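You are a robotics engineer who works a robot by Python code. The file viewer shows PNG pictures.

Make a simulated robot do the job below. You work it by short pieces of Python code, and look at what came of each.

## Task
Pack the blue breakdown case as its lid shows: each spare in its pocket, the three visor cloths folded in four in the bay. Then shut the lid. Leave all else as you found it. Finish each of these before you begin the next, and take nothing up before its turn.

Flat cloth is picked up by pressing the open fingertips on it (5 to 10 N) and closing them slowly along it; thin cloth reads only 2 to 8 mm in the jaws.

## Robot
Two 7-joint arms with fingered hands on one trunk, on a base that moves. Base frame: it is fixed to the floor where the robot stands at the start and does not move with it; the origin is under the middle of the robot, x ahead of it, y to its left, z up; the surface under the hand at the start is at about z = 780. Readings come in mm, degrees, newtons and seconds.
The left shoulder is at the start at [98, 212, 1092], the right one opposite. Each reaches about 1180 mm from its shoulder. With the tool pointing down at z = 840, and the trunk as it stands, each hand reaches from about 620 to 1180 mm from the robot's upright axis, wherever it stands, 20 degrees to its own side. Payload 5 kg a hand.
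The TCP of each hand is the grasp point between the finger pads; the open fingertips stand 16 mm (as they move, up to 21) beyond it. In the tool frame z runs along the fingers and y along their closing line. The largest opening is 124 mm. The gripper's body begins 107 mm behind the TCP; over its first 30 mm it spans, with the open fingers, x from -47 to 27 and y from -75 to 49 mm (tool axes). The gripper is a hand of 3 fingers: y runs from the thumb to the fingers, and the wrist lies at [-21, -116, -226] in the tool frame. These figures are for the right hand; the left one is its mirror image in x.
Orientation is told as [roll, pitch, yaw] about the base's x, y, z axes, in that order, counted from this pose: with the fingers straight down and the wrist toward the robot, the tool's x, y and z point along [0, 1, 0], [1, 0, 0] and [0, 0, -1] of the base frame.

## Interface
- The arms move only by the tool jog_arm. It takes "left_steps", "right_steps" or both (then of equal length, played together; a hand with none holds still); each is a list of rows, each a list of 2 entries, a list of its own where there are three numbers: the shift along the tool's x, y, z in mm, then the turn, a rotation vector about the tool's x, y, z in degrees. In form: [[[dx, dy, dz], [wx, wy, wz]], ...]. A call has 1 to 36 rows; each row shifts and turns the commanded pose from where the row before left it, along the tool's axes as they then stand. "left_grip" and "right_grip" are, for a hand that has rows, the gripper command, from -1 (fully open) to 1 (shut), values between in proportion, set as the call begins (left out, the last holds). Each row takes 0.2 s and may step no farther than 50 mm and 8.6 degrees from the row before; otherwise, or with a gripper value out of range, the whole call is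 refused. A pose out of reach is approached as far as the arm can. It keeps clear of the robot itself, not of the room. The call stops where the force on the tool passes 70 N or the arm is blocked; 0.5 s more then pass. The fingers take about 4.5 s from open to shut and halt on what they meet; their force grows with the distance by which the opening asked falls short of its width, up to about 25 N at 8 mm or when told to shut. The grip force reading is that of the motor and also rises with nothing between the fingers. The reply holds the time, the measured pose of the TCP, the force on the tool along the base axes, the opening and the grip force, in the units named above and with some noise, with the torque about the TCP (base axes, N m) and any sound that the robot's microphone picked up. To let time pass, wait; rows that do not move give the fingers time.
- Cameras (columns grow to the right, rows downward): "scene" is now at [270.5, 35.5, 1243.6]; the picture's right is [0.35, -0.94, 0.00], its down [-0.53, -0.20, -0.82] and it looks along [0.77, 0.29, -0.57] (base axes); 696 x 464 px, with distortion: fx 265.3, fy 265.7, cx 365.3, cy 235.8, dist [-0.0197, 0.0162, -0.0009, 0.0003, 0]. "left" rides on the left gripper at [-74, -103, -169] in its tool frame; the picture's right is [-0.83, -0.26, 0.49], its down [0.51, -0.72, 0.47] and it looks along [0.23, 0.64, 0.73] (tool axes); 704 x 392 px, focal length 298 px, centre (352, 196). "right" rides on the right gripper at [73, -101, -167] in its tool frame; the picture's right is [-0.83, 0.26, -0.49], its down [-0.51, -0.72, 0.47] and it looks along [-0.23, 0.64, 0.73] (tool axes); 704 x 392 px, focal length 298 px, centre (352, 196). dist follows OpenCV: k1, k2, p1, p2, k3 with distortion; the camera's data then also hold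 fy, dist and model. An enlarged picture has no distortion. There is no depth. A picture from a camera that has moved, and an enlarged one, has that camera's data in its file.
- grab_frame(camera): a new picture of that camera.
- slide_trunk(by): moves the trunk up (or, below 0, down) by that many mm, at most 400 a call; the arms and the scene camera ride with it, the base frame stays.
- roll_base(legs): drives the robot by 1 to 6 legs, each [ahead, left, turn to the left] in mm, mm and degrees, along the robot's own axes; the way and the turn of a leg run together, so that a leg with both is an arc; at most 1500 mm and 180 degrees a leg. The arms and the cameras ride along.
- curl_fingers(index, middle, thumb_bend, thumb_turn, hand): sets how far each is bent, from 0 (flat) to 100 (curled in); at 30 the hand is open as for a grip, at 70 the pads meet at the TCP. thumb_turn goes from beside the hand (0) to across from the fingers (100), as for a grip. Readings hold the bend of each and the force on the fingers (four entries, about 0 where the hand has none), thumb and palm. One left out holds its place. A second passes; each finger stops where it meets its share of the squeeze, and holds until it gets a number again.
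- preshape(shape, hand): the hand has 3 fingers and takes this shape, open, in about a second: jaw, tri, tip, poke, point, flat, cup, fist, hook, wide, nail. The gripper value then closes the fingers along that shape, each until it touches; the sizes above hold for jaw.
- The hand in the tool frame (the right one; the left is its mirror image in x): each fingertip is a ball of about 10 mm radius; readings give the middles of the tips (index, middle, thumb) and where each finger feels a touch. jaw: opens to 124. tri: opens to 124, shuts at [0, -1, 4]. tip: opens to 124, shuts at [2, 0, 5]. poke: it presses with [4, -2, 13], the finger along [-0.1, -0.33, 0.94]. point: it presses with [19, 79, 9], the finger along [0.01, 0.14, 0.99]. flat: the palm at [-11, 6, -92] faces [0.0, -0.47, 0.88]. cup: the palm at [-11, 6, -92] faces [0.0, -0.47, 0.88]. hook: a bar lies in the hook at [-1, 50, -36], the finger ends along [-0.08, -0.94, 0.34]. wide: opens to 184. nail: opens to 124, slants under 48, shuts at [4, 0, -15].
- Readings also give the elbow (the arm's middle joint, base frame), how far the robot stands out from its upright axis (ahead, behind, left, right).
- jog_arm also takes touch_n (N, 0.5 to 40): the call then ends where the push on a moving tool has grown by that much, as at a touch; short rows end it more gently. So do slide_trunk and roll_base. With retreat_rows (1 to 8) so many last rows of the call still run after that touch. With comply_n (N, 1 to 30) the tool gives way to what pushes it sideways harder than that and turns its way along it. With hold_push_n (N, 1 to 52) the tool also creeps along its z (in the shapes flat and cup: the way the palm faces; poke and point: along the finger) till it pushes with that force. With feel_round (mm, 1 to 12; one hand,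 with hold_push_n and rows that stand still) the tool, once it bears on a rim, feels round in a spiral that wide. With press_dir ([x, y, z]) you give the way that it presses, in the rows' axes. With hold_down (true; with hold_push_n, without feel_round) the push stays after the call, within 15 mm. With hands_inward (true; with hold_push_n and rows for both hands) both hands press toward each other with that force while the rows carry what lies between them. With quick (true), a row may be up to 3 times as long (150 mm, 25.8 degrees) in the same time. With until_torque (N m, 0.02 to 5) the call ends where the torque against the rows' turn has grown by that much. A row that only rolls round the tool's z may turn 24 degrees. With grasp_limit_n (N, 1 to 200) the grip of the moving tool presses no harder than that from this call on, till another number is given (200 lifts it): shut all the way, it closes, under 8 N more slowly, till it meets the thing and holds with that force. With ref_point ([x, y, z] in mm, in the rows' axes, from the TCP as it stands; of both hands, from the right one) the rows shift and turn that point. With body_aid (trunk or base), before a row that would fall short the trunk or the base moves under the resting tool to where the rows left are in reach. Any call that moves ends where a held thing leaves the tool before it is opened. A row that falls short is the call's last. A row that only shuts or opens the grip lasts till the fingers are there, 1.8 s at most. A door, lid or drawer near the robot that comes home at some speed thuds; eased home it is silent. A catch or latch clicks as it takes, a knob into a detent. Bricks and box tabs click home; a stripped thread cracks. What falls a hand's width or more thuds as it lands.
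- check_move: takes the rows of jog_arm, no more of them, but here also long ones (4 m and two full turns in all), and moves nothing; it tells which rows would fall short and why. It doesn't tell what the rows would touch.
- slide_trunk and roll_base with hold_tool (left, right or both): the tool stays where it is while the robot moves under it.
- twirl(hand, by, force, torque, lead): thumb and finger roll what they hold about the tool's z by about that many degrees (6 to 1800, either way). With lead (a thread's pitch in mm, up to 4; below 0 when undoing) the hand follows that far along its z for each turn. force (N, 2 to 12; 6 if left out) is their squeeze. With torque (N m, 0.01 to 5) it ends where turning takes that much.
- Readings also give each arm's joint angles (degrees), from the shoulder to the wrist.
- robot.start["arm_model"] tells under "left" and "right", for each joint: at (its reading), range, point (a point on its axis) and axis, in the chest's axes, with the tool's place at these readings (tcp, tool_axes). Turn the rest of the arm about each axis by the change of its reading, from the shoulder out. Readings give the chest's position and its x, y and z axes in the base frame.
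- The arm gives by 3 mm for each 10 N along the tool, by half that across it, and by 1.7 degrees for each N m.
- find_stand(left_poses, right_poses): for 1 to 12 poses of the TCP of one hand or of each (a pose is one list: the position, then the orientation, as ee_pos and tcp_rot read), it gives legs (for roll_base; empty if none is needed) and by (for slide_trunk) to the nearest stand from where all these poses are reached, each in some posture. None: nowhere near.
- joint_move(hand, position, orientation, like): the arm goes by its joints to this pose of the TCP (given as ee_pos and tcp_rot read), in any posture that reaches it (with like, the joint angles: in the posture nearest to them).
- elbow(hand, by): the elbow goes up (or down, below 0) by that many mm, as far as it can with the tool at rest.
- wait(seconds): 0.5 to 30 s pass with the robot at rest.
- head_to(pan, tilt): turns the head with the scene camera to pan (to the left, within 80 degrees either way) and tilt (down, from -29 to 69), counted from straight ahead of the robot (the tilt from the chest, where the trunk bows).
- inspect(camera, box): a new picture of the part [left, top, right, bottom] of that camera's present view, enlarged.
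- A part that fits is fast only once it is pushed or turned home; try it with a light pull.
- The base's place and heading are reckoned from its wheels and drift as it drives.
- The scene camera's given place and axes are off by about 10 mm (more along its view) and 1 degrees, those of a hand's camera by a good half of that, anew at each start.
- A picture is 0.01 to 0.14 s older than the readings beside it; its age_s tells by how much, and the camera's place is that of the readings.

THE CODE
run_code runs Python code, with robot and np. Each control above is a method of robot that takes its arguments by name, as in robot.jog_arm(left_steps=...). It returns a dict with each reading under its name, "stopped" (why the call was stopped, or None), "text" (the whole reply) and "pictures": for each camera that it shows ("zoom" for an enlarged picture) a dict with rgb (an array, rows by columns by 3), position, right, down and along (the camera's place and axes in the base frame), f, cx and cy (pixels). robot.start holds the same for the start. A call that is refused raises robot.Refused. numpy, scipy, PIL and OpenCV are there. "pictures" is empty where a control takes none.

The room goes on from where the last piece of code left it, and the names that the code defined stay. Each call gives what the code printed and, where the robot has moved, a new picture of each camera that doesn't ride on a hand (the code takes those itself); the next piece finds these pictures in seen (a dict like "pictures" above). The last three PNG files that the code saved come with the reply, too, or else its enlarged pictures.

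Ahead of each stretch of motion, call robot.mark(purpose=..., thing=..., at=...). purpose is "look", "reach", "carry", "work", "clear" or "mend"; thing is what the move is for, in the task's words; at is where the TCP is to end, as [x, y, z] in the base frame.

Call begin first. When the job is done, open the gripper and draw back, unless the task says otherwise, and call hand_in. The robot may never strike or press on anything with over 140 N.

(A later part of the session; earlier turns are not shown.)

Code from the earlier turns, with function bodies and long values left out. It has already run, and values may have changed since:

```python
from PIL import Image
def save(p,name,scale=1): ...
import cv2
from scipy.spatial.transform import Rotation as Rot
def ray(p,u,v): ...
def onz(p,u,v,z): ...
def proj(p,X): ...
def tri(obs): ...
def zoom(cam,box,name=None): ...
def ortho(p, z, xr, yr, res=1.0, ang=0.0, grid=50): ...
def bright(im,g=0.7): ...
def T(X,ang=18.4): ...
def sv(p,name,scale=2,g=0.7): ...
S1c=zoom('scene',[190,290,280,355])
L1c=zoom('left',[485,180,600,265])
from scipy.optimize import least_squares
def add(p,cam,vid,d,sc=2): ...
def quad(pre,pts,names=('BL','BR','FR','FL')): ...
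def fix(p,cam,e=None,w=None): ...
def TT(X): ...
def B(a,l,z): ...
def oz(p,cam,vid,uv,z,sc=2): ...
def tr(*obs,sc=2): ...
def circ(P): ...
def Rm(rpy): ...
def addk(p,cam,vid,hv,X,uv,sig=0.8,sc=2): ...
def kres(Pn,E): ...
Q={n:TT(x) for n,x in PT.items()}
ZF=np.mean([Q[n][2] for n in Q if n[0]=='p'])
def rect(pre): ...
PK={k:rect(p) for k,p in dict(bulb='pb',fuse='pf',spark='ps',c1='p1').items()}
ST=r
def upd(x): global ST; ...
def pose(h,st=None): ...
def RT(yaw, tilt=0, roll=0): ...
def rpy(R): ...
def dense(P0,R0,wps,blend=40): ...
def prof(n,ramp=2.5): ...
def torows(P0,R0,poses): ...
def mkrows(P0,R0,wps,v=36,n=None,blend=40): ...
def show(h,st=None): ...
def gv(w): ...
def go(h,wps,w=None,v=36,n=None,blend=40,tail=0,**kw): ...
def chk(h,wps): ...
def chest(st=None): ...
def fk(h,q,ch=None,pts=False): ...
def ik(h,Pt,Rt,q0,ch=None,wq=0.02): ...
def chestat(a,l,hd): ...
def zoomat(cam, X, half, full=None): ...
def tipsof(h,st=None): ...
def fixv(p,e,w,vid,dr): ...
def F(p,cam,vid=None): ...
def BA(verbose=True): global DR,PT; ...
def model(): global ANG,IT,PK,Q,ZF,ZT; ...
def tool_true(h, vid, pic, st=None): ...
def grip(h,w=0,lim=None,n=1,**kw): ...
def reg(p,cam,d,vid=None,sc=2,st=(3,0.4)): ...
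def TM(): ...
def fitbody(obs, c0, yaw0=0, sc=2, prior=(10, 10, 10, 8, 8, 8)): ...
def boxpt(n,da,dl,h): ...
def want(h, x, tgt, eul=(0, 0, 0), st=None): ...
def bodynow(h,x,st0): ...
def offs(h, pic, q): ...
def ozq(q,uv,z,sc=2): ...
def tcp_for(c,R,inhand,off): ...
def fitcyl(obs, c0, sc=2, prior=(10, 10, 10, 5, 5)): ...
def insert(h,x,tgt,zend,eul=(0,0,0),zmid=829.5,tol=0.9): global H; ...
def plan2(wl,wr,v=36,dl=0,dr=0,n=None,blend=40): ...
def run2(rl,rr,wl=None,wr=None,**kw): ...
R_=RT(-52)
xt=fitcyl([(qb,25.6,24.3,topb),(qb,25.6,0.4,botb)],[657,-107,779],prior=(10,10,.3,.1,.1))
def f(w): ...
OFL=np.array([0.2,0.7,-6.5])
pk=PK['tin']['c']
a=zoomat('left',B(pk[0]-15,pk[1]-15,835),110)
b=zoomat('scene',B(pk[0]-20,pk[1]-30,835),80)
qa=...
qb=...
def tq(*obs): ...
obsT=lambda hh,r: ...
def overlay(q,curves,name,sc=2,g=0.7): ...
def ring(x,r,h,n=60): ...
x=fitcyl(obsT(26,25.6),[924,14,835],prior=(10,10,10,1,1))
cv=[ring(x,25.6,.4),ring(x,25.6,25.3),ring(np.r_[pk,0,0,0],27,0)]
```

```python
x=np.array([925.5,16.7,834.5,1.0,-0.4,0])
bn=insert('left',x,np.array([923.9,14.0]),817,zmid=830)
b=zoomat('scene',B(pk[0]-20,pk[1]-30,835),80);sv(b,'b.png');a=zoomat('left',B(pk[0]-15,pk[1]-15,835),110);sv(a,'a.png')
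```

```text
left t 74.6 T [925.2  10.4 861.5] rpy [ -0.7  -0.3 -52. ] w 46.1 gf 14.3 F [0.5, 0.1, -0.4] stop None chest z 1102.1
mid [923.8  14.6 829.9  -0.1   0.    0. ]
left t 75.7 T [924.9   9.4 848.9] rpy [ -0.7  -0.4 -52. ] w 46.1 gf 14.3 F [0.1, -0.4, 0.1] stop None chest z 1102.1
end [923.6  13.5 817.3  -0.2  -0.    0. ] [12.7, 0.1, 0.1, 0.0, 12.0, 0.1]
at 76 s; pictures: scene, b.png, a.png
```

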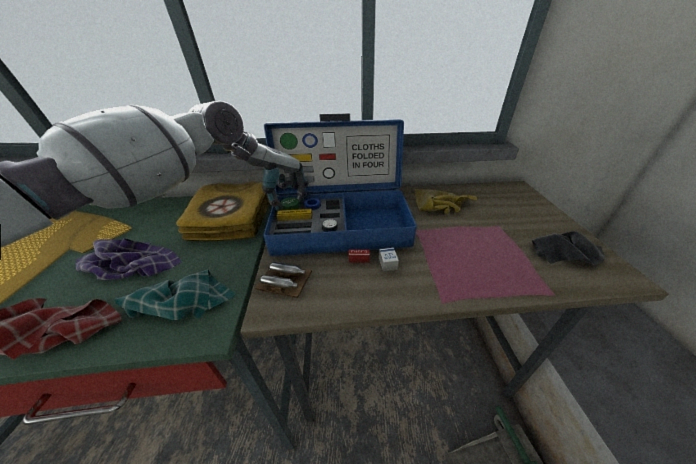

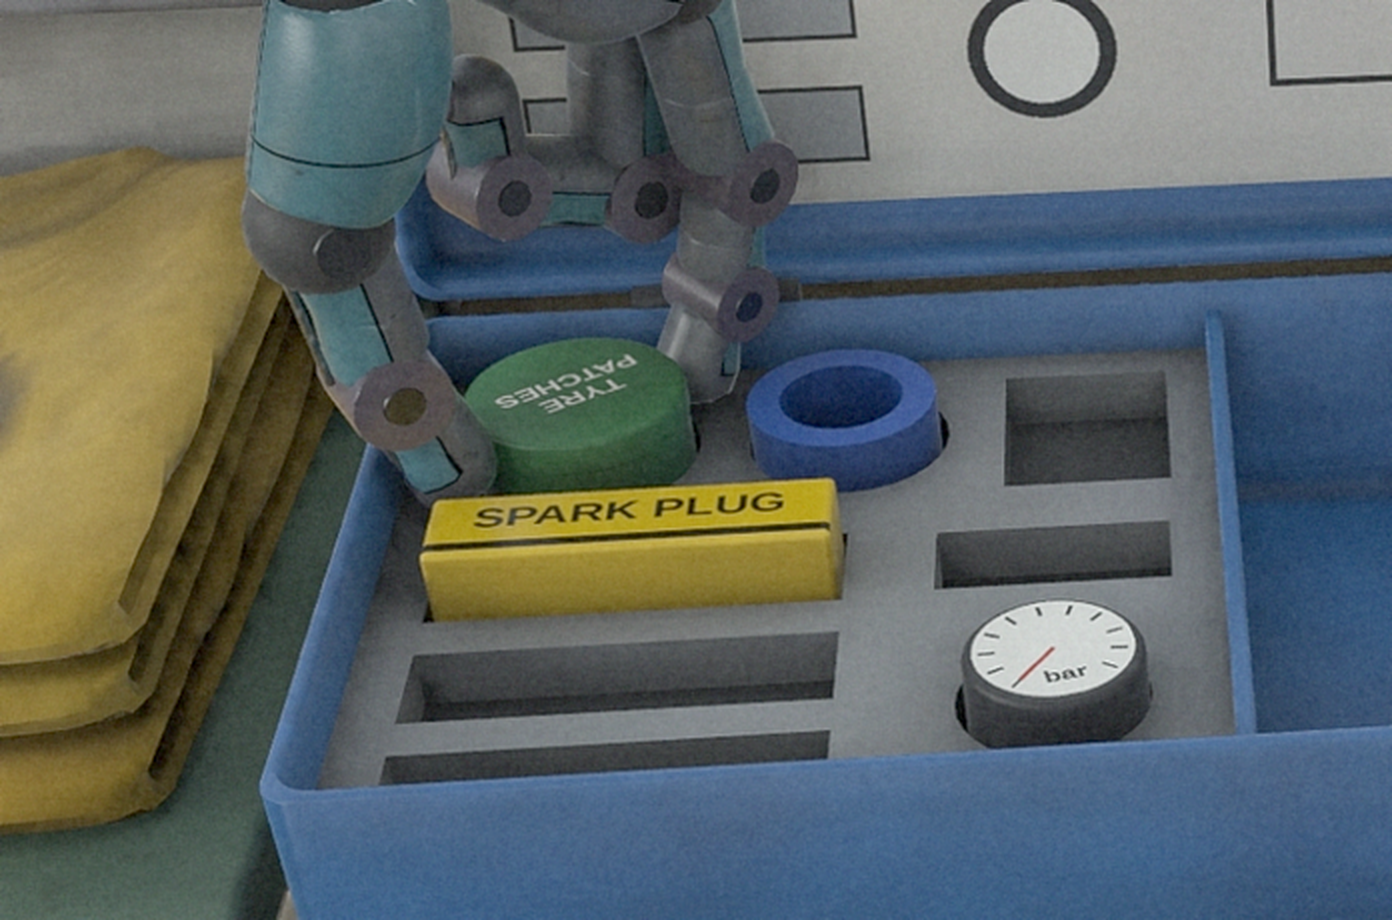

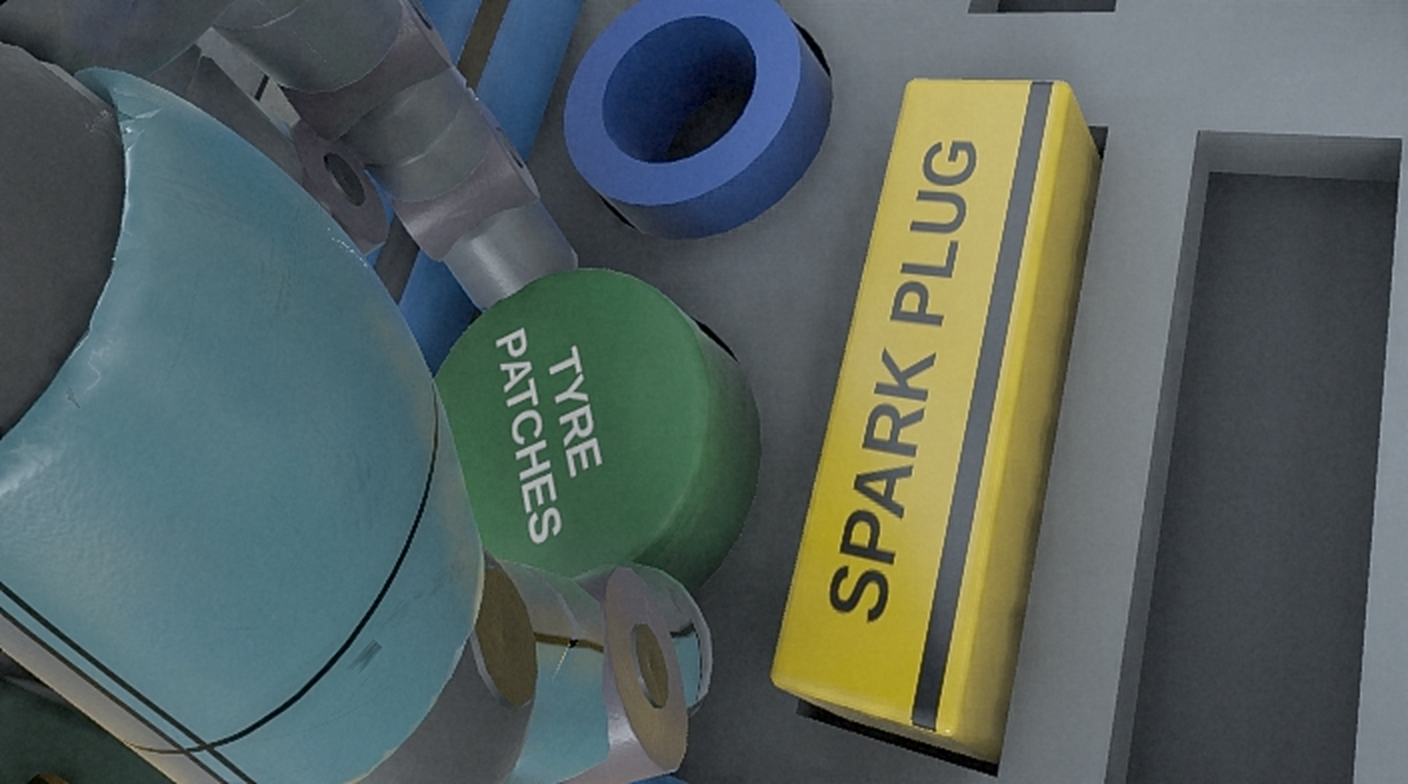

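```python
robot.mark(purpose='clear',thing='tyre patch tin',at=B(925,9,905).tolist())
grip('left',54)
CA=[tr((S1c,'scene','S1',(385,335)),(L1c,'left','L0',(328,385)))[0],Q['nkA']];CB=[tr((S1c,'scene','S1',(278,580)),(L1c,'left','L0',(442,580)))[0],Q['nkB']]
print(CA,CB,np.linalg.norm(CA[0]-CA[1]),np.linalg.norm(CB[0]-CB[1]))
m=(CB[0]+CB[1])/2;yw=np.degrees(np.arctan2(*(CB[1]-CB[0])[1::-1]));print(m,yw)
robot.mark(purpose='reach',thing='CO2 cartridge',at=B(m[0],m[1],805).tolist())
p,R=pose('left');R_=RT(yw)
go('left',[(p+[0,0,20],R)],n=2)
go('left',[(p+[0,0,60],R),(B(760,15,915),RT(-95)),(tcp_for((m[0],m[1],875),R_,(0,0,4),OFL),R_),(tcp_for((m[0],m[1],820),R_,(0,0,4),OFL),R_)],w=104,v=28,blend=30)
print(ST['left_fingertips'],ST['left_joint angles'])
a=zoomat('left',B(m[0]+20,m[1]-20,795),130);b=zoomat('scene',B(m[0]+10,m[1],810),70)
sv(a,'a.png');sv(b,'b.png')
```

```text
left t 77.2 T [925.1   8.8 849. ] rpy [ -0.7  -0.3 -52. ] w 52.5 gf 0.1 F [1.6, -2.0, 0.2] stop None chest z 1102.1
  tips [[0.2, 35.5, 4.8], [13.4, -3.2, -70.1], [0.2, -36.8, 2.9]] [0.2, 0.0, 0.1, 0.0, 2.7, 0.0]
[array([722.7,  44.2, 794.3]), array([692.2, -39.6, 795.4])] [array([684.2,  57.7, 793.9]), array([653.8, -26.6, 795.7])] 89.25216454859319 89.52808309041181
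[669.   15.5 794.8] -109.79443868488205
left t 78.1 T [925.5   9.4 868.4] rpy [ -0.7  -0.4 -52. ] w 54.6 gf 0.0 F [0.1, -0.2, -0.4] stop None chest z 1103.3
left t 81.9 T [668.1  15.8 831.8] rpy [  -0.3    0.1 -109.8] w 106.0 gf 0.1 F [0.1, 0.1, -0.2] stop None chest z 1103.1
[[-0.2, 62.5, 5.5], [13.5, -4.8, -56.8], [0.7, -62.3, 3.7]] [109.4, 55.6, -72.3, 103.4, 113.7, -76.9, -60.4]
at 82 s; pictures: scene, a.png, b.png
```

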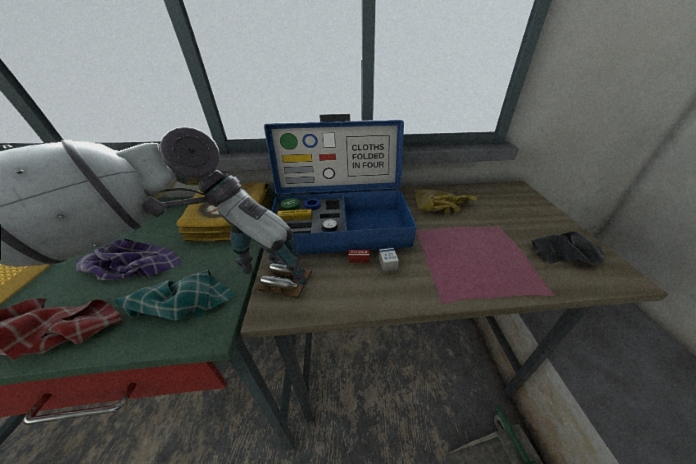

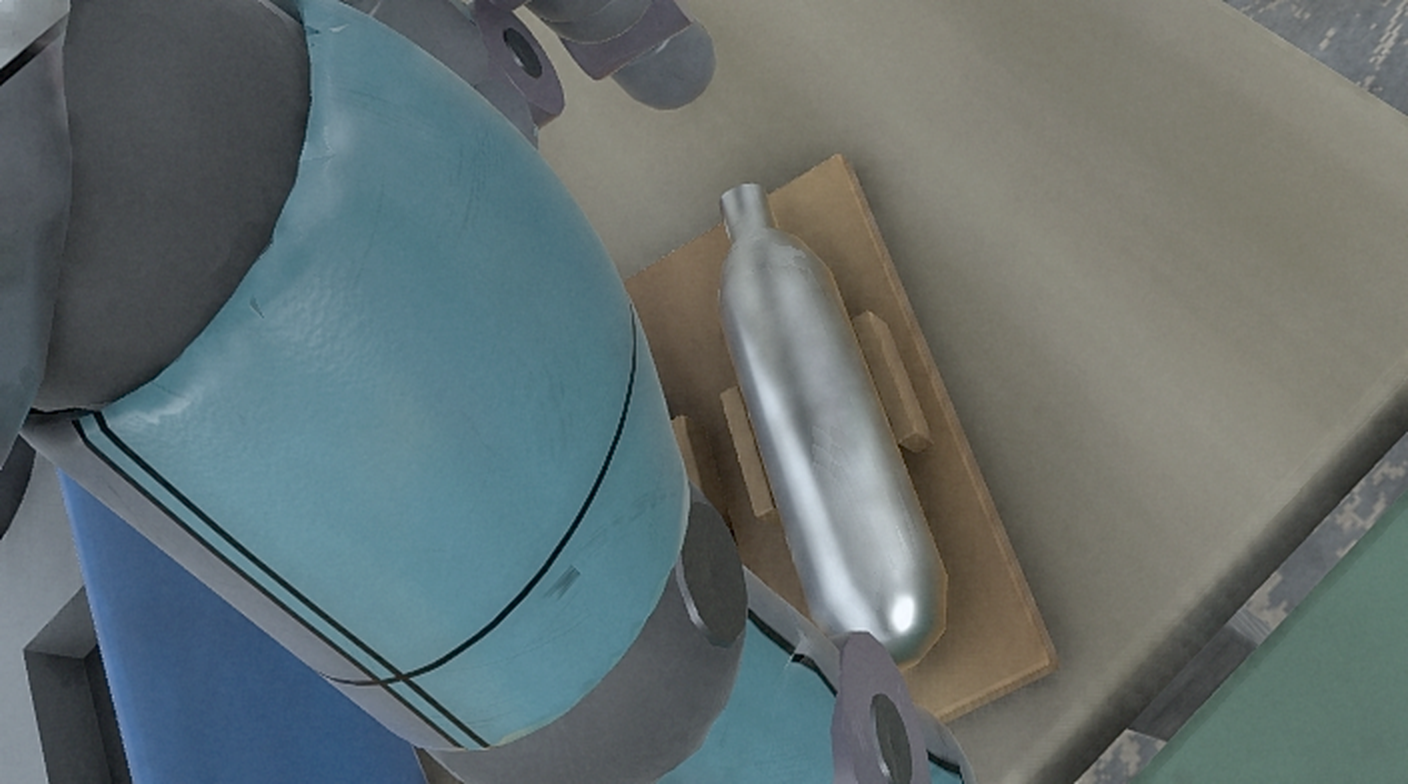

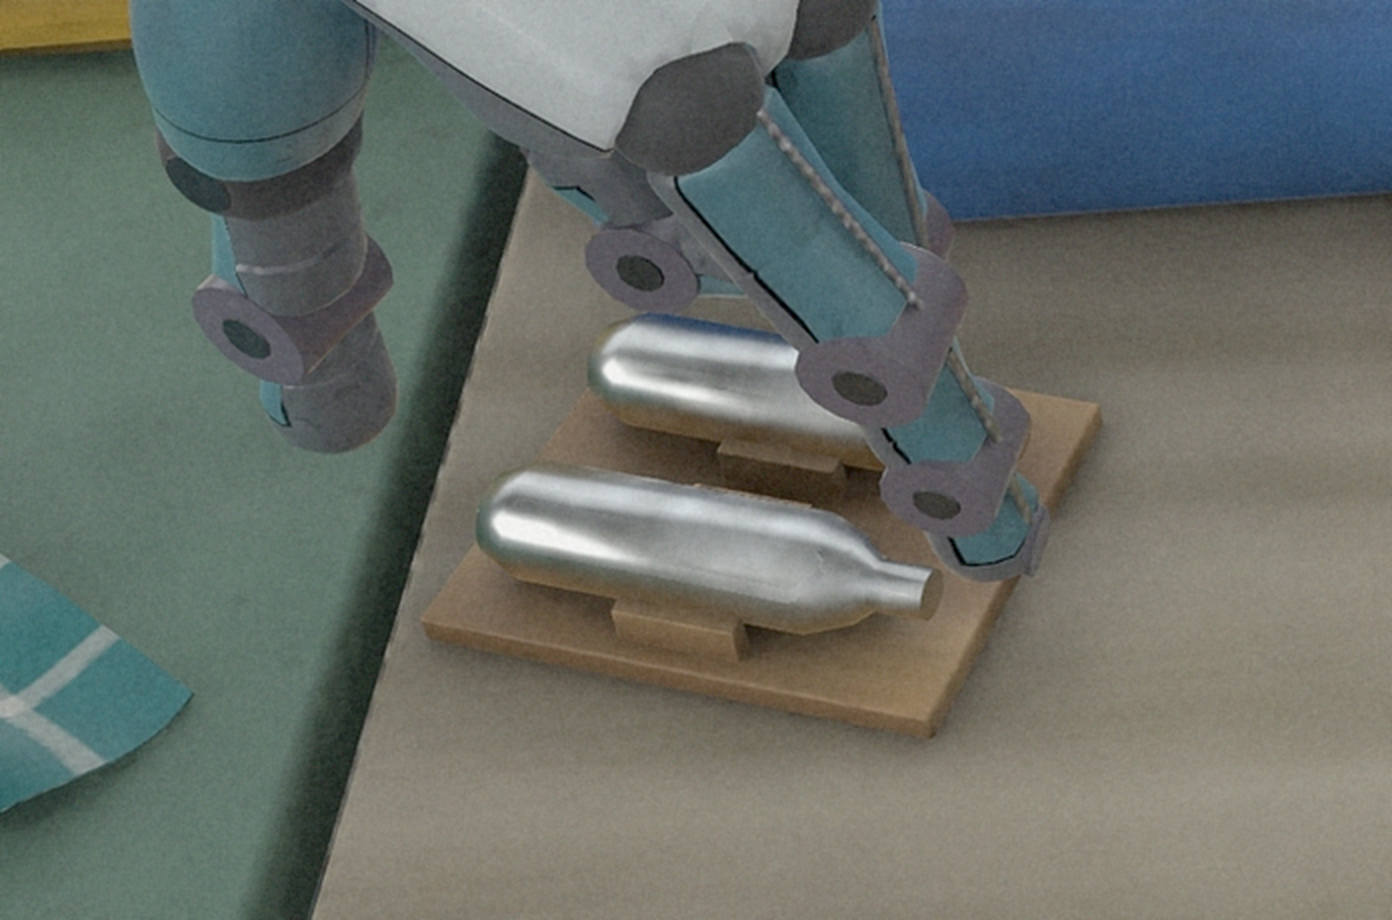

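```python
qb=reg(b,'scene',dict(rkBR=(1100,405),rkFR=(931,721),rkFL=(423,622),nkB=(932,594)),'S2',st=(1,.1))
qa=reg(a,'left',dict(rkFR=(838,154),rkFL=(1052,661),p2BR=(23,648),nkB=(741,192)),st=(5,.4))
o=offs('left',a,qa)
print(tq((qa,(665,58)),(qb,(985,530))),TT(tipsof('left')[0]))
print(tq((qa,(741,192)),(qb,(932,594))))
def cart(x):
    # outline points of a cartridge; body frame: origin at its middle, dome toward +y
    R=TM()@Rot.from_euler('xyz',x[3:],degrees=True).as_matrix();t=np.linspace(0,2*np.pi,30,endpoint=False);out=[]
    for y,r in((-44.6,4.4),(-35.5,4.4),(-21,11),(0,11),(33.6,11),(41.4,7.8),(44.6,0.1)):
        out.append(B(*x[:3])+np.c_[r*np.cos(t),np.full(30,y),r*np.sin(t)]@R.T)
    return out
xb=np.r_[m,0,0,yw+90];overlay(qa,cart(xb),'a.png');overlay(qb,cart(xb),'b.png')
```

```text
reg scene [-0.51, 0.02, 0.14, 0.03, 0.02, -0.04] max px 1.1
reg left [-2.42, -2.4, -4.82, 0.13, 0.39, -0.02] max px 0.8
tool offset [-4.  -1.2 -5.5]
(array([644.7, -40.7, 821.3]), [0.4, 0.4]) [646.8 -42.9 826.2]
(array([653.9, -26.7, 795.5]), [0.1, 0.1])
at 82 s; pictures: a.png, b.png
```

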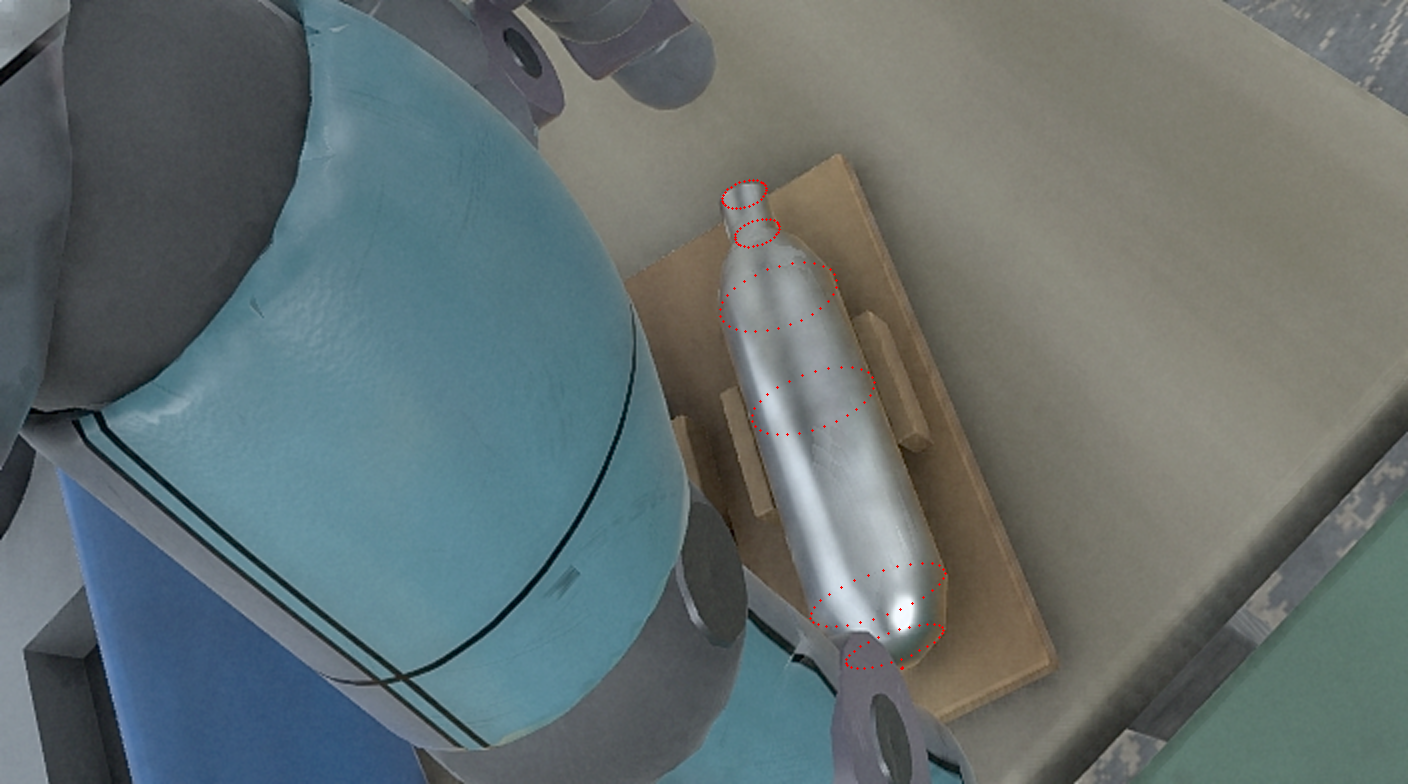

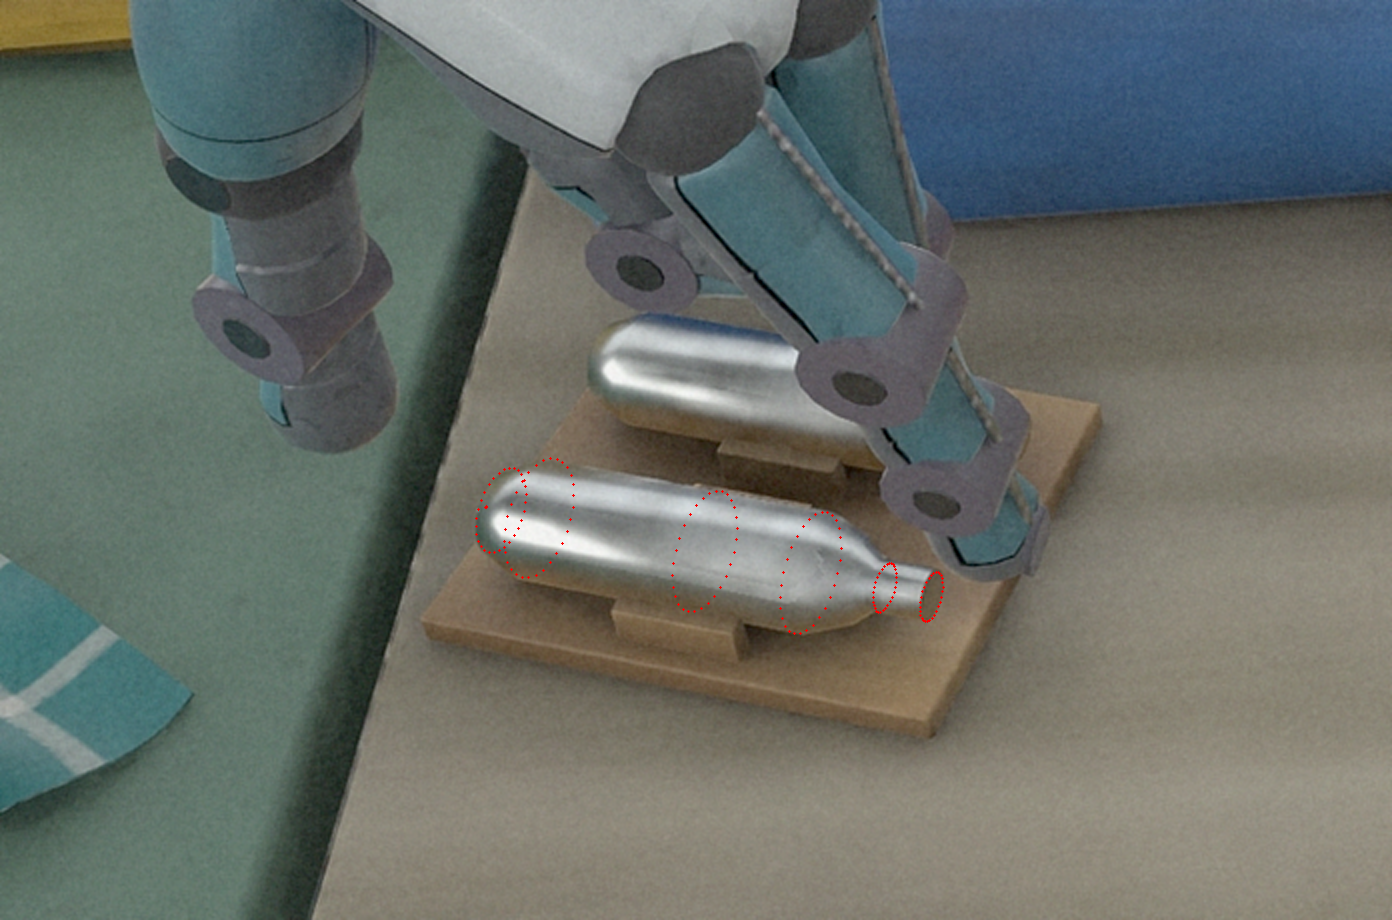

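```python
OFC=np.array([-3.,0,-5.8]);R_=RT(yw,1.5)
go('left',[(tcp_for((m[0],m[1],794.3),R_,(0,0,4.5),OFC),R_)],v=12)
grip('left',0,14,n=2);print(ST.get('left_touch'))
a=zoomat('left',B(m[0],m[1]-10,795),100);b=zoomat('scene',B(m[0]+10,m[1],800),70)
sv(a,'a.png');sv(b,'b.png')
```

```text
left t 83.0 T [672.3  15.7 804. ] rpy [   0.    -1.7 -110.1] w 106.0 gf 0.0 F [0.1, -0.3, -0.1] stop None chest z 1103.1
left t 84.9 T [672.3  15.8 804.4] rpy [   0.1   -1.6 -110.1] w 84.6 gf 13.7 F [0.7, 0.0, 0.0] stop None chest z 1103.1
  tips [[0.3, 50.5, 4.4], [13.0, -3.7, -66.1], [0.1, -52.7, 4.6]] [11.8, 0.0, 0.1, 0.0, 11.9, 0.0]
[[0.8, 42.5, 4.5], None, [-0.2, -45.3, 3.6]]
at 85 s; pictures: scene, a.png, b.png
```

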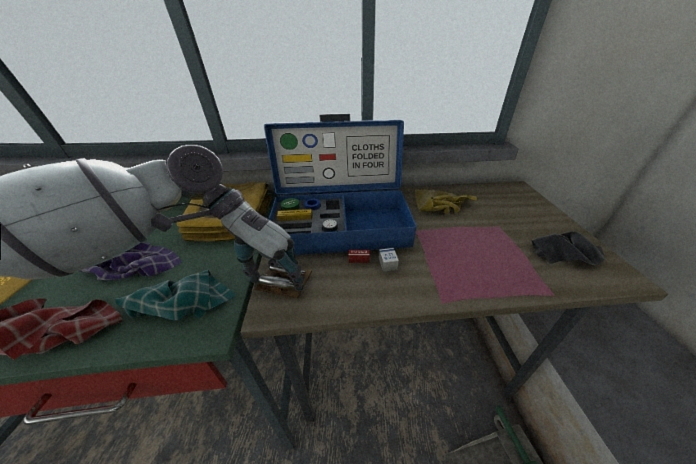

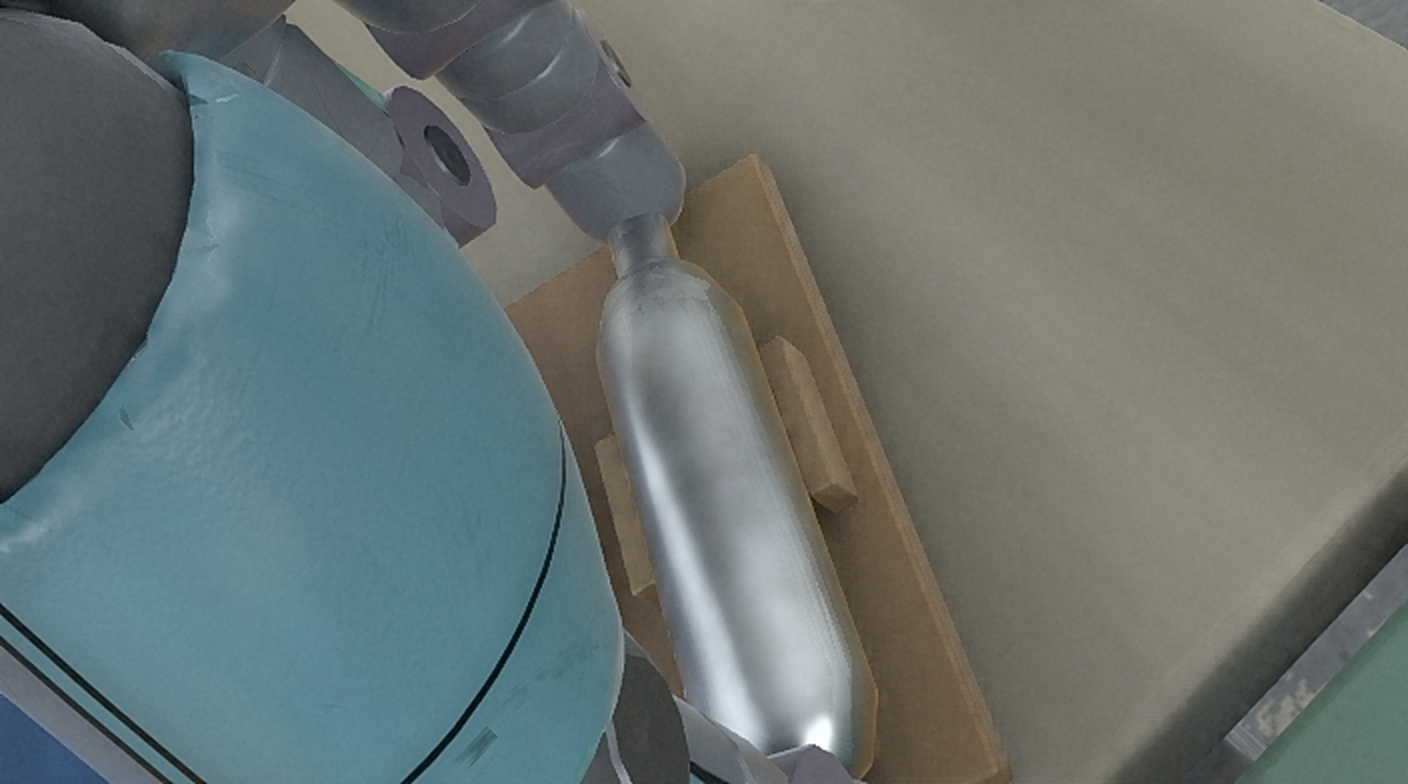

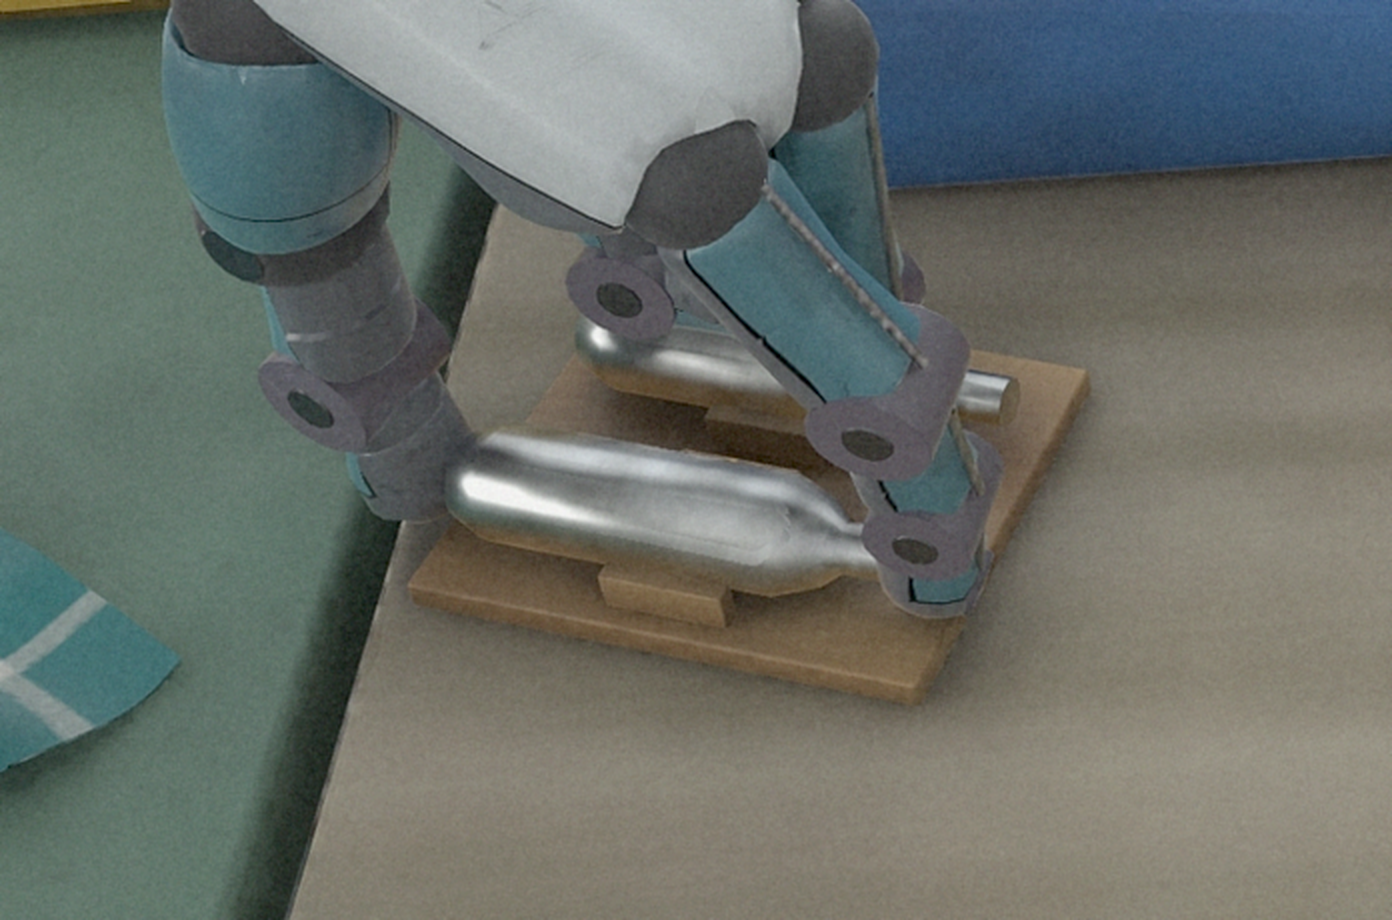

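```python
pk=PK['c1']['c']
robot.mark(purpose='carry',thing='CO2 cartridge',at=B(pk[0],pk[1],855).tolist())
p,R=pose('left');R2=RT(-90,-7.5);hov=tcp_for((pk[0],pk[1],851),R2,(0.3,-1.4,4),np.array([-1.5,0.5,-6]))
go('left',[(p+[0,0,90],R),(hov+[0,0,35],R2),(hov,R2)],v=24,blend=30)
print(ST['left_fingertips'],ST.get('left_touch'))
a=zoomat('left',B(pk[0]-10,pk[1]-10,840),110);b=zoomat('scene',B(pk[0]+10,pk[1]-20,840),80)
sv(a,'a.png');sv(b,'b.png')
```

```text
left t 88.7 T [832.   -6.9 861.1] rpy [ -0.    7.5 -90. ] w 84.6 gf 14.1 F [0.1, -0.1, -0.6] stop None chest z 1103.4
[[0.3, 50.5, 4.4], [13.4, -3.0, -70.9], [0.1, -52.7, 4.6]] [[-0.3, 42.9, 5.1], None, [-0.7, -45.4, 4.3]]
at 89 s; pictures: scene, a.png, b.png
```

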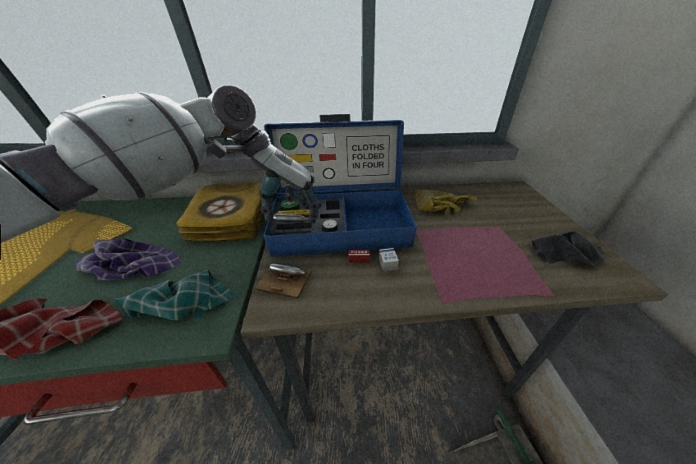

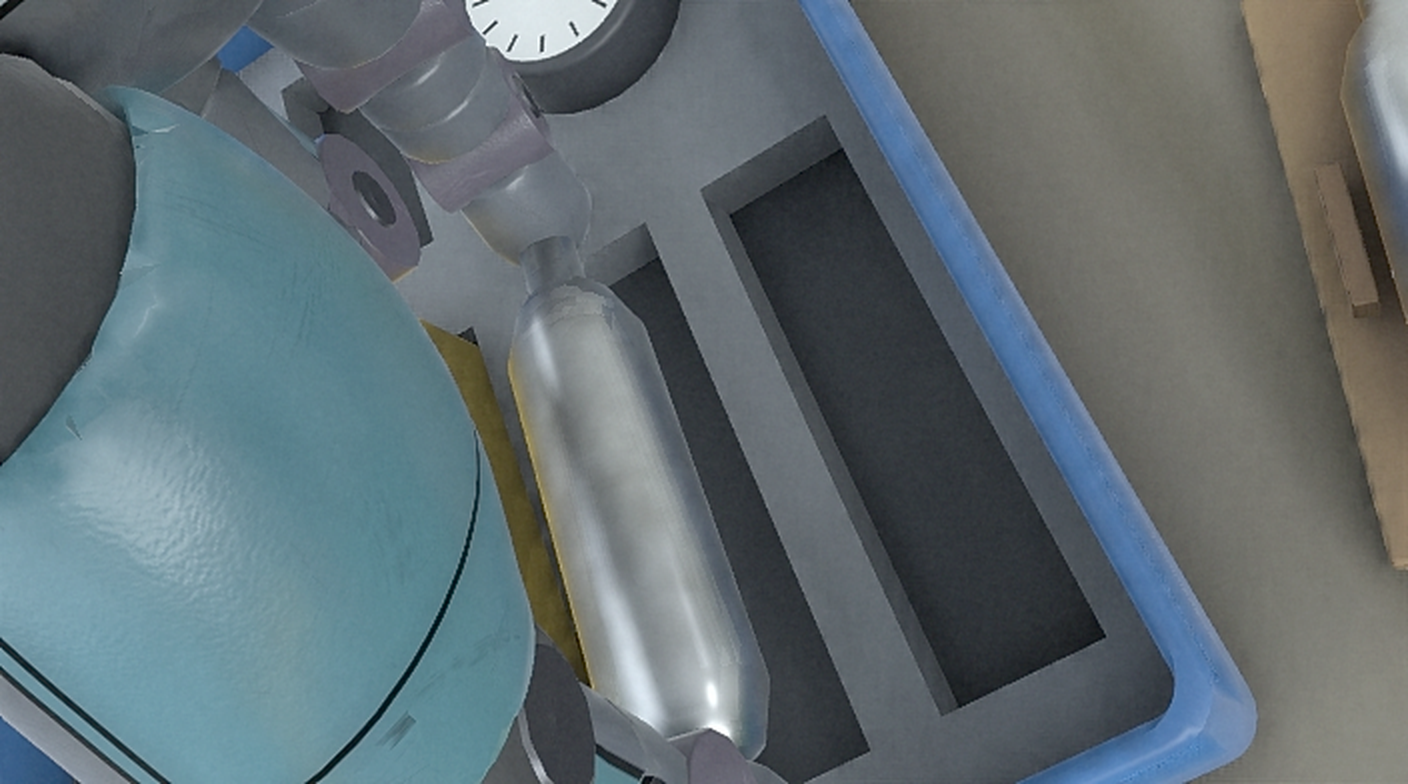

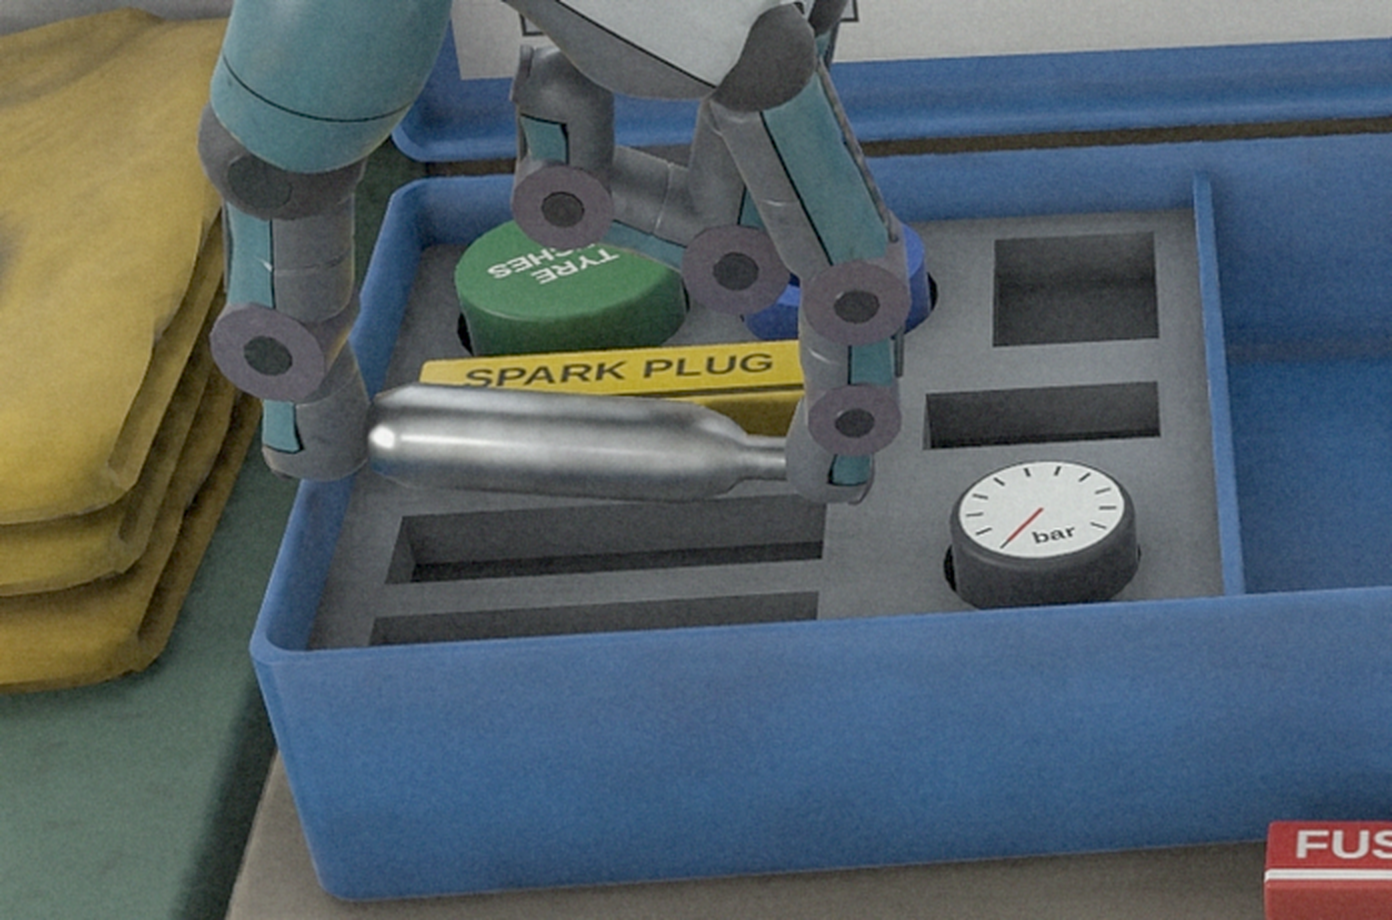

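```python
def fitcart(sil,pts,sph,x0):
    def f(y):
        x=np.r_[y[:4],0,y[4]];R=TM()@Rot.from_euler('xyz',x[3:],degrees=True).as_matrix();c=B(*x[:3]);ax=R[:,1];out=[]
        for q,r,uvs in sil:
            for uv in uvs:
                o,d=ray(q,(uv[0]+.5)/2,(uv[1]+.5)/2);n=np.cross(d,ax);n/=np.linalg.norm(n);out.append((abs((o-c)@n)-r)/.3)
        for q,yy,uv in pts: out+=list((proj(q,c+ax*yy)[0]-(np.array(uv)+.5)/2)/1.0)
        for q,uv in sph:
            o,d=ray(q,(uv[0]+.5)/2,(uv[1]+.5)/2);out.append((np.linalg.norm(np.cross(c+ax*33.6-o,d))-11)/.4)
        return np.r_[out,(y-y0)/10]
    y0=np.r_[x0[:4],x0[5]];s=least_squares(f,y0,loss='soft_l1');x=np.r_[s.x[:4],0,s.x[4]];print('cart',x.round(2).tolist(),s.fun[:-5].round(1));return x
qa=reg(a,'left',dict(p1FR=(647,223),p1FL=(871,750),p2BR=(700,191),p2BL=(944,716),psFR=(472,326),pfFL=(434,241)),st=(5,.4))
qb=reg(b,'scene',dict(pbBL=(996,239),pbBR=(1154,232),pbFR=(1159,337),pbFL=(993,346),pfBL=(926,394),pfFR=(1160,436),p1FR=(822,559),p1BL=(402,517),p1FL=(385,584),p2BR=(818,591)),'S2',st=(1,.1))
offs('left',a,qa)
x=fitcart([(qa,11,[(512,385),(592,680),(648,335),(768,675)]),(qb,11,[(420,385),(670,398),(420,487),(680,502)]),(qb,4.4,[(770,436),(765,479)])],[(qa,-44.6,(549,250))],[(qb,(367,435))],np.r_[831,-4,851,7,0,0])
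print(pk,ozq(qa,(826,115),ZF),ozq(qa,(1106,637),ZF),ozq(qa,(944,716),ZF),ozq(qa,(700,191),ZF))
overlay(qa,cart(x),'a.png');overlay(qb,cart(x),'b.png')
```

```text
reg left [-1.52, -1.47, -5.11, 0.19, 0.21, 0.17] max px 1.8
reg scene [0.47, 0.09, -0.21, -0.01, 0.01, 0.02] max px 0.7
tool offset [-2.1 -0.2 -5.6]
cart [830.84, -2.22, 850.98, 8.98, 0.0, 0.74] [ 0.1 -0.   0.6  0.1 -2.   0.7 -0.7 -1.4  0.7  0.6 -2.1 -1.2 -4.5]
[831.1  -4.5 826.7] [782.4 -50.4 826.7] [782.2  40.8 826.7] [807.   41.1 826.7] [807.6 -50.2 826.7]
at 89 s; pictures: a.png, b.png
```

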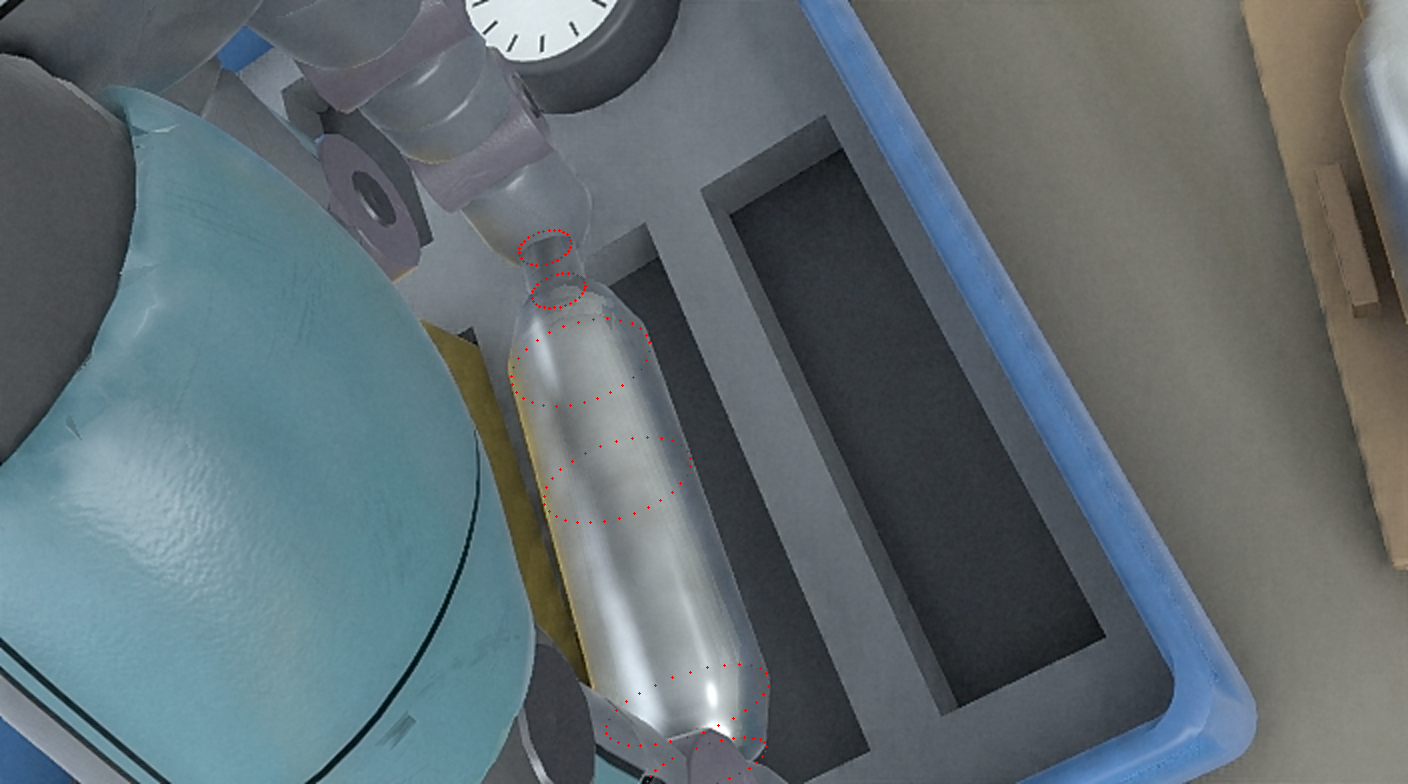

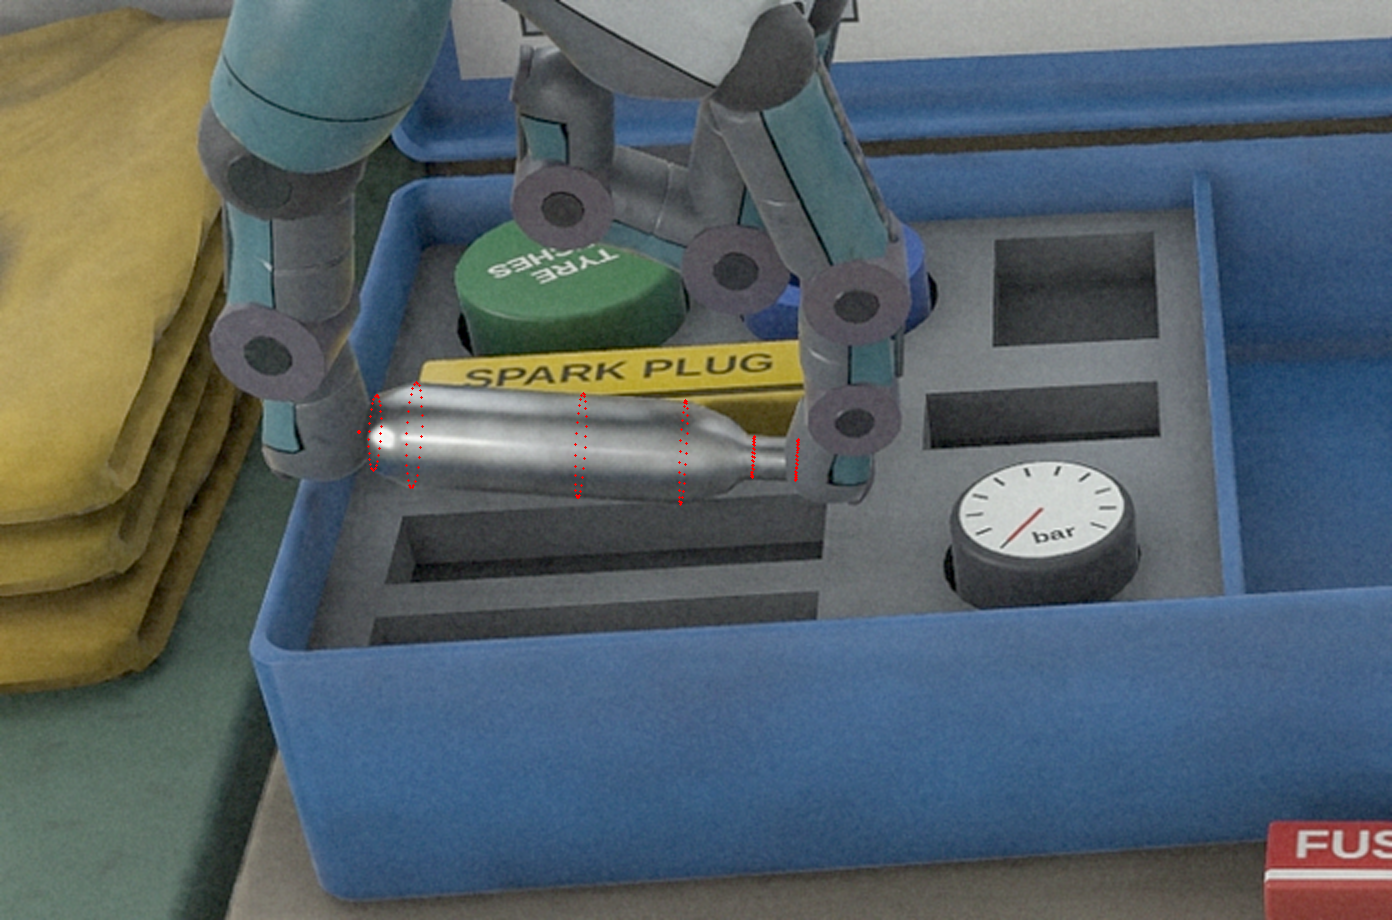

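```python
bn=insert('left',x,np.array([831.1,-3.8]),842,eul=(9,0,0),zmid=848)
if abs(bn[0]-831.1)<1.5 and abs(bn[1]+3.8)<1.2 and bn[2]<848.5:
    robot.mark(purpose='clear',thing='CO2 cartridge',at=B(pk[0],pk[1],900).tolist())
    grip('left',94)
b=zoomat('scene',B(pk[0]+10,pk[1]-20,840),80);sv(b,'b.png')
```

```text
left t 89.3 T [831.9  -8.6 857.2] rpy [ -0.1   7.5 -90.5] w 84.6 gf 14.1 F [0.0, -0.2, -0.5] stop None chest z 1103.4
mid [830.8  -3.8 847.1   9.    0.1   0.3]
left t 90.4 T [831.8  -8.6 856.7] rpy [ -0.1   7.6 -90.7] w 84.6 gf 14.1 F [0.2, 0.2, -0.1] stop stopped in row 3 (left hand): the force on the tool changed by as much as was asked; the commanded pose now lies on the row's line, as far along as the tool got chest z 1103.4
['time_s: 90.4', "left joints allow a turn about the tool's z of: [120.0, -210.0]", 'stops so far: 1', "stopped in row 3 (left hand): the force on the tool changed by as much as was asked; the commanded pose now lies on the row's line, as far along as the tool got"]
end [830.7  -3.9 846.6   9.1   0.1   0.1] [12.0, 0.0, 0.1, 0.0, 12.4, 0.0]
left t 91.9 T [831.8  -8.6 856.8] rpy [  0.    7.5 -90.7] w 94.5 gf 0.1 F [0.0, 0.3, -0.1] stop None chest z 1103.4
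  tips [[0.2, 55.7, 4.5], [13.1, -4.6, -58.2], [0.4, -57.8, 3.8]] [0.0, 0.0, 0.0, 0.0, 0.1, 0.0]
at 92 s; pictures: scene, b.png
```

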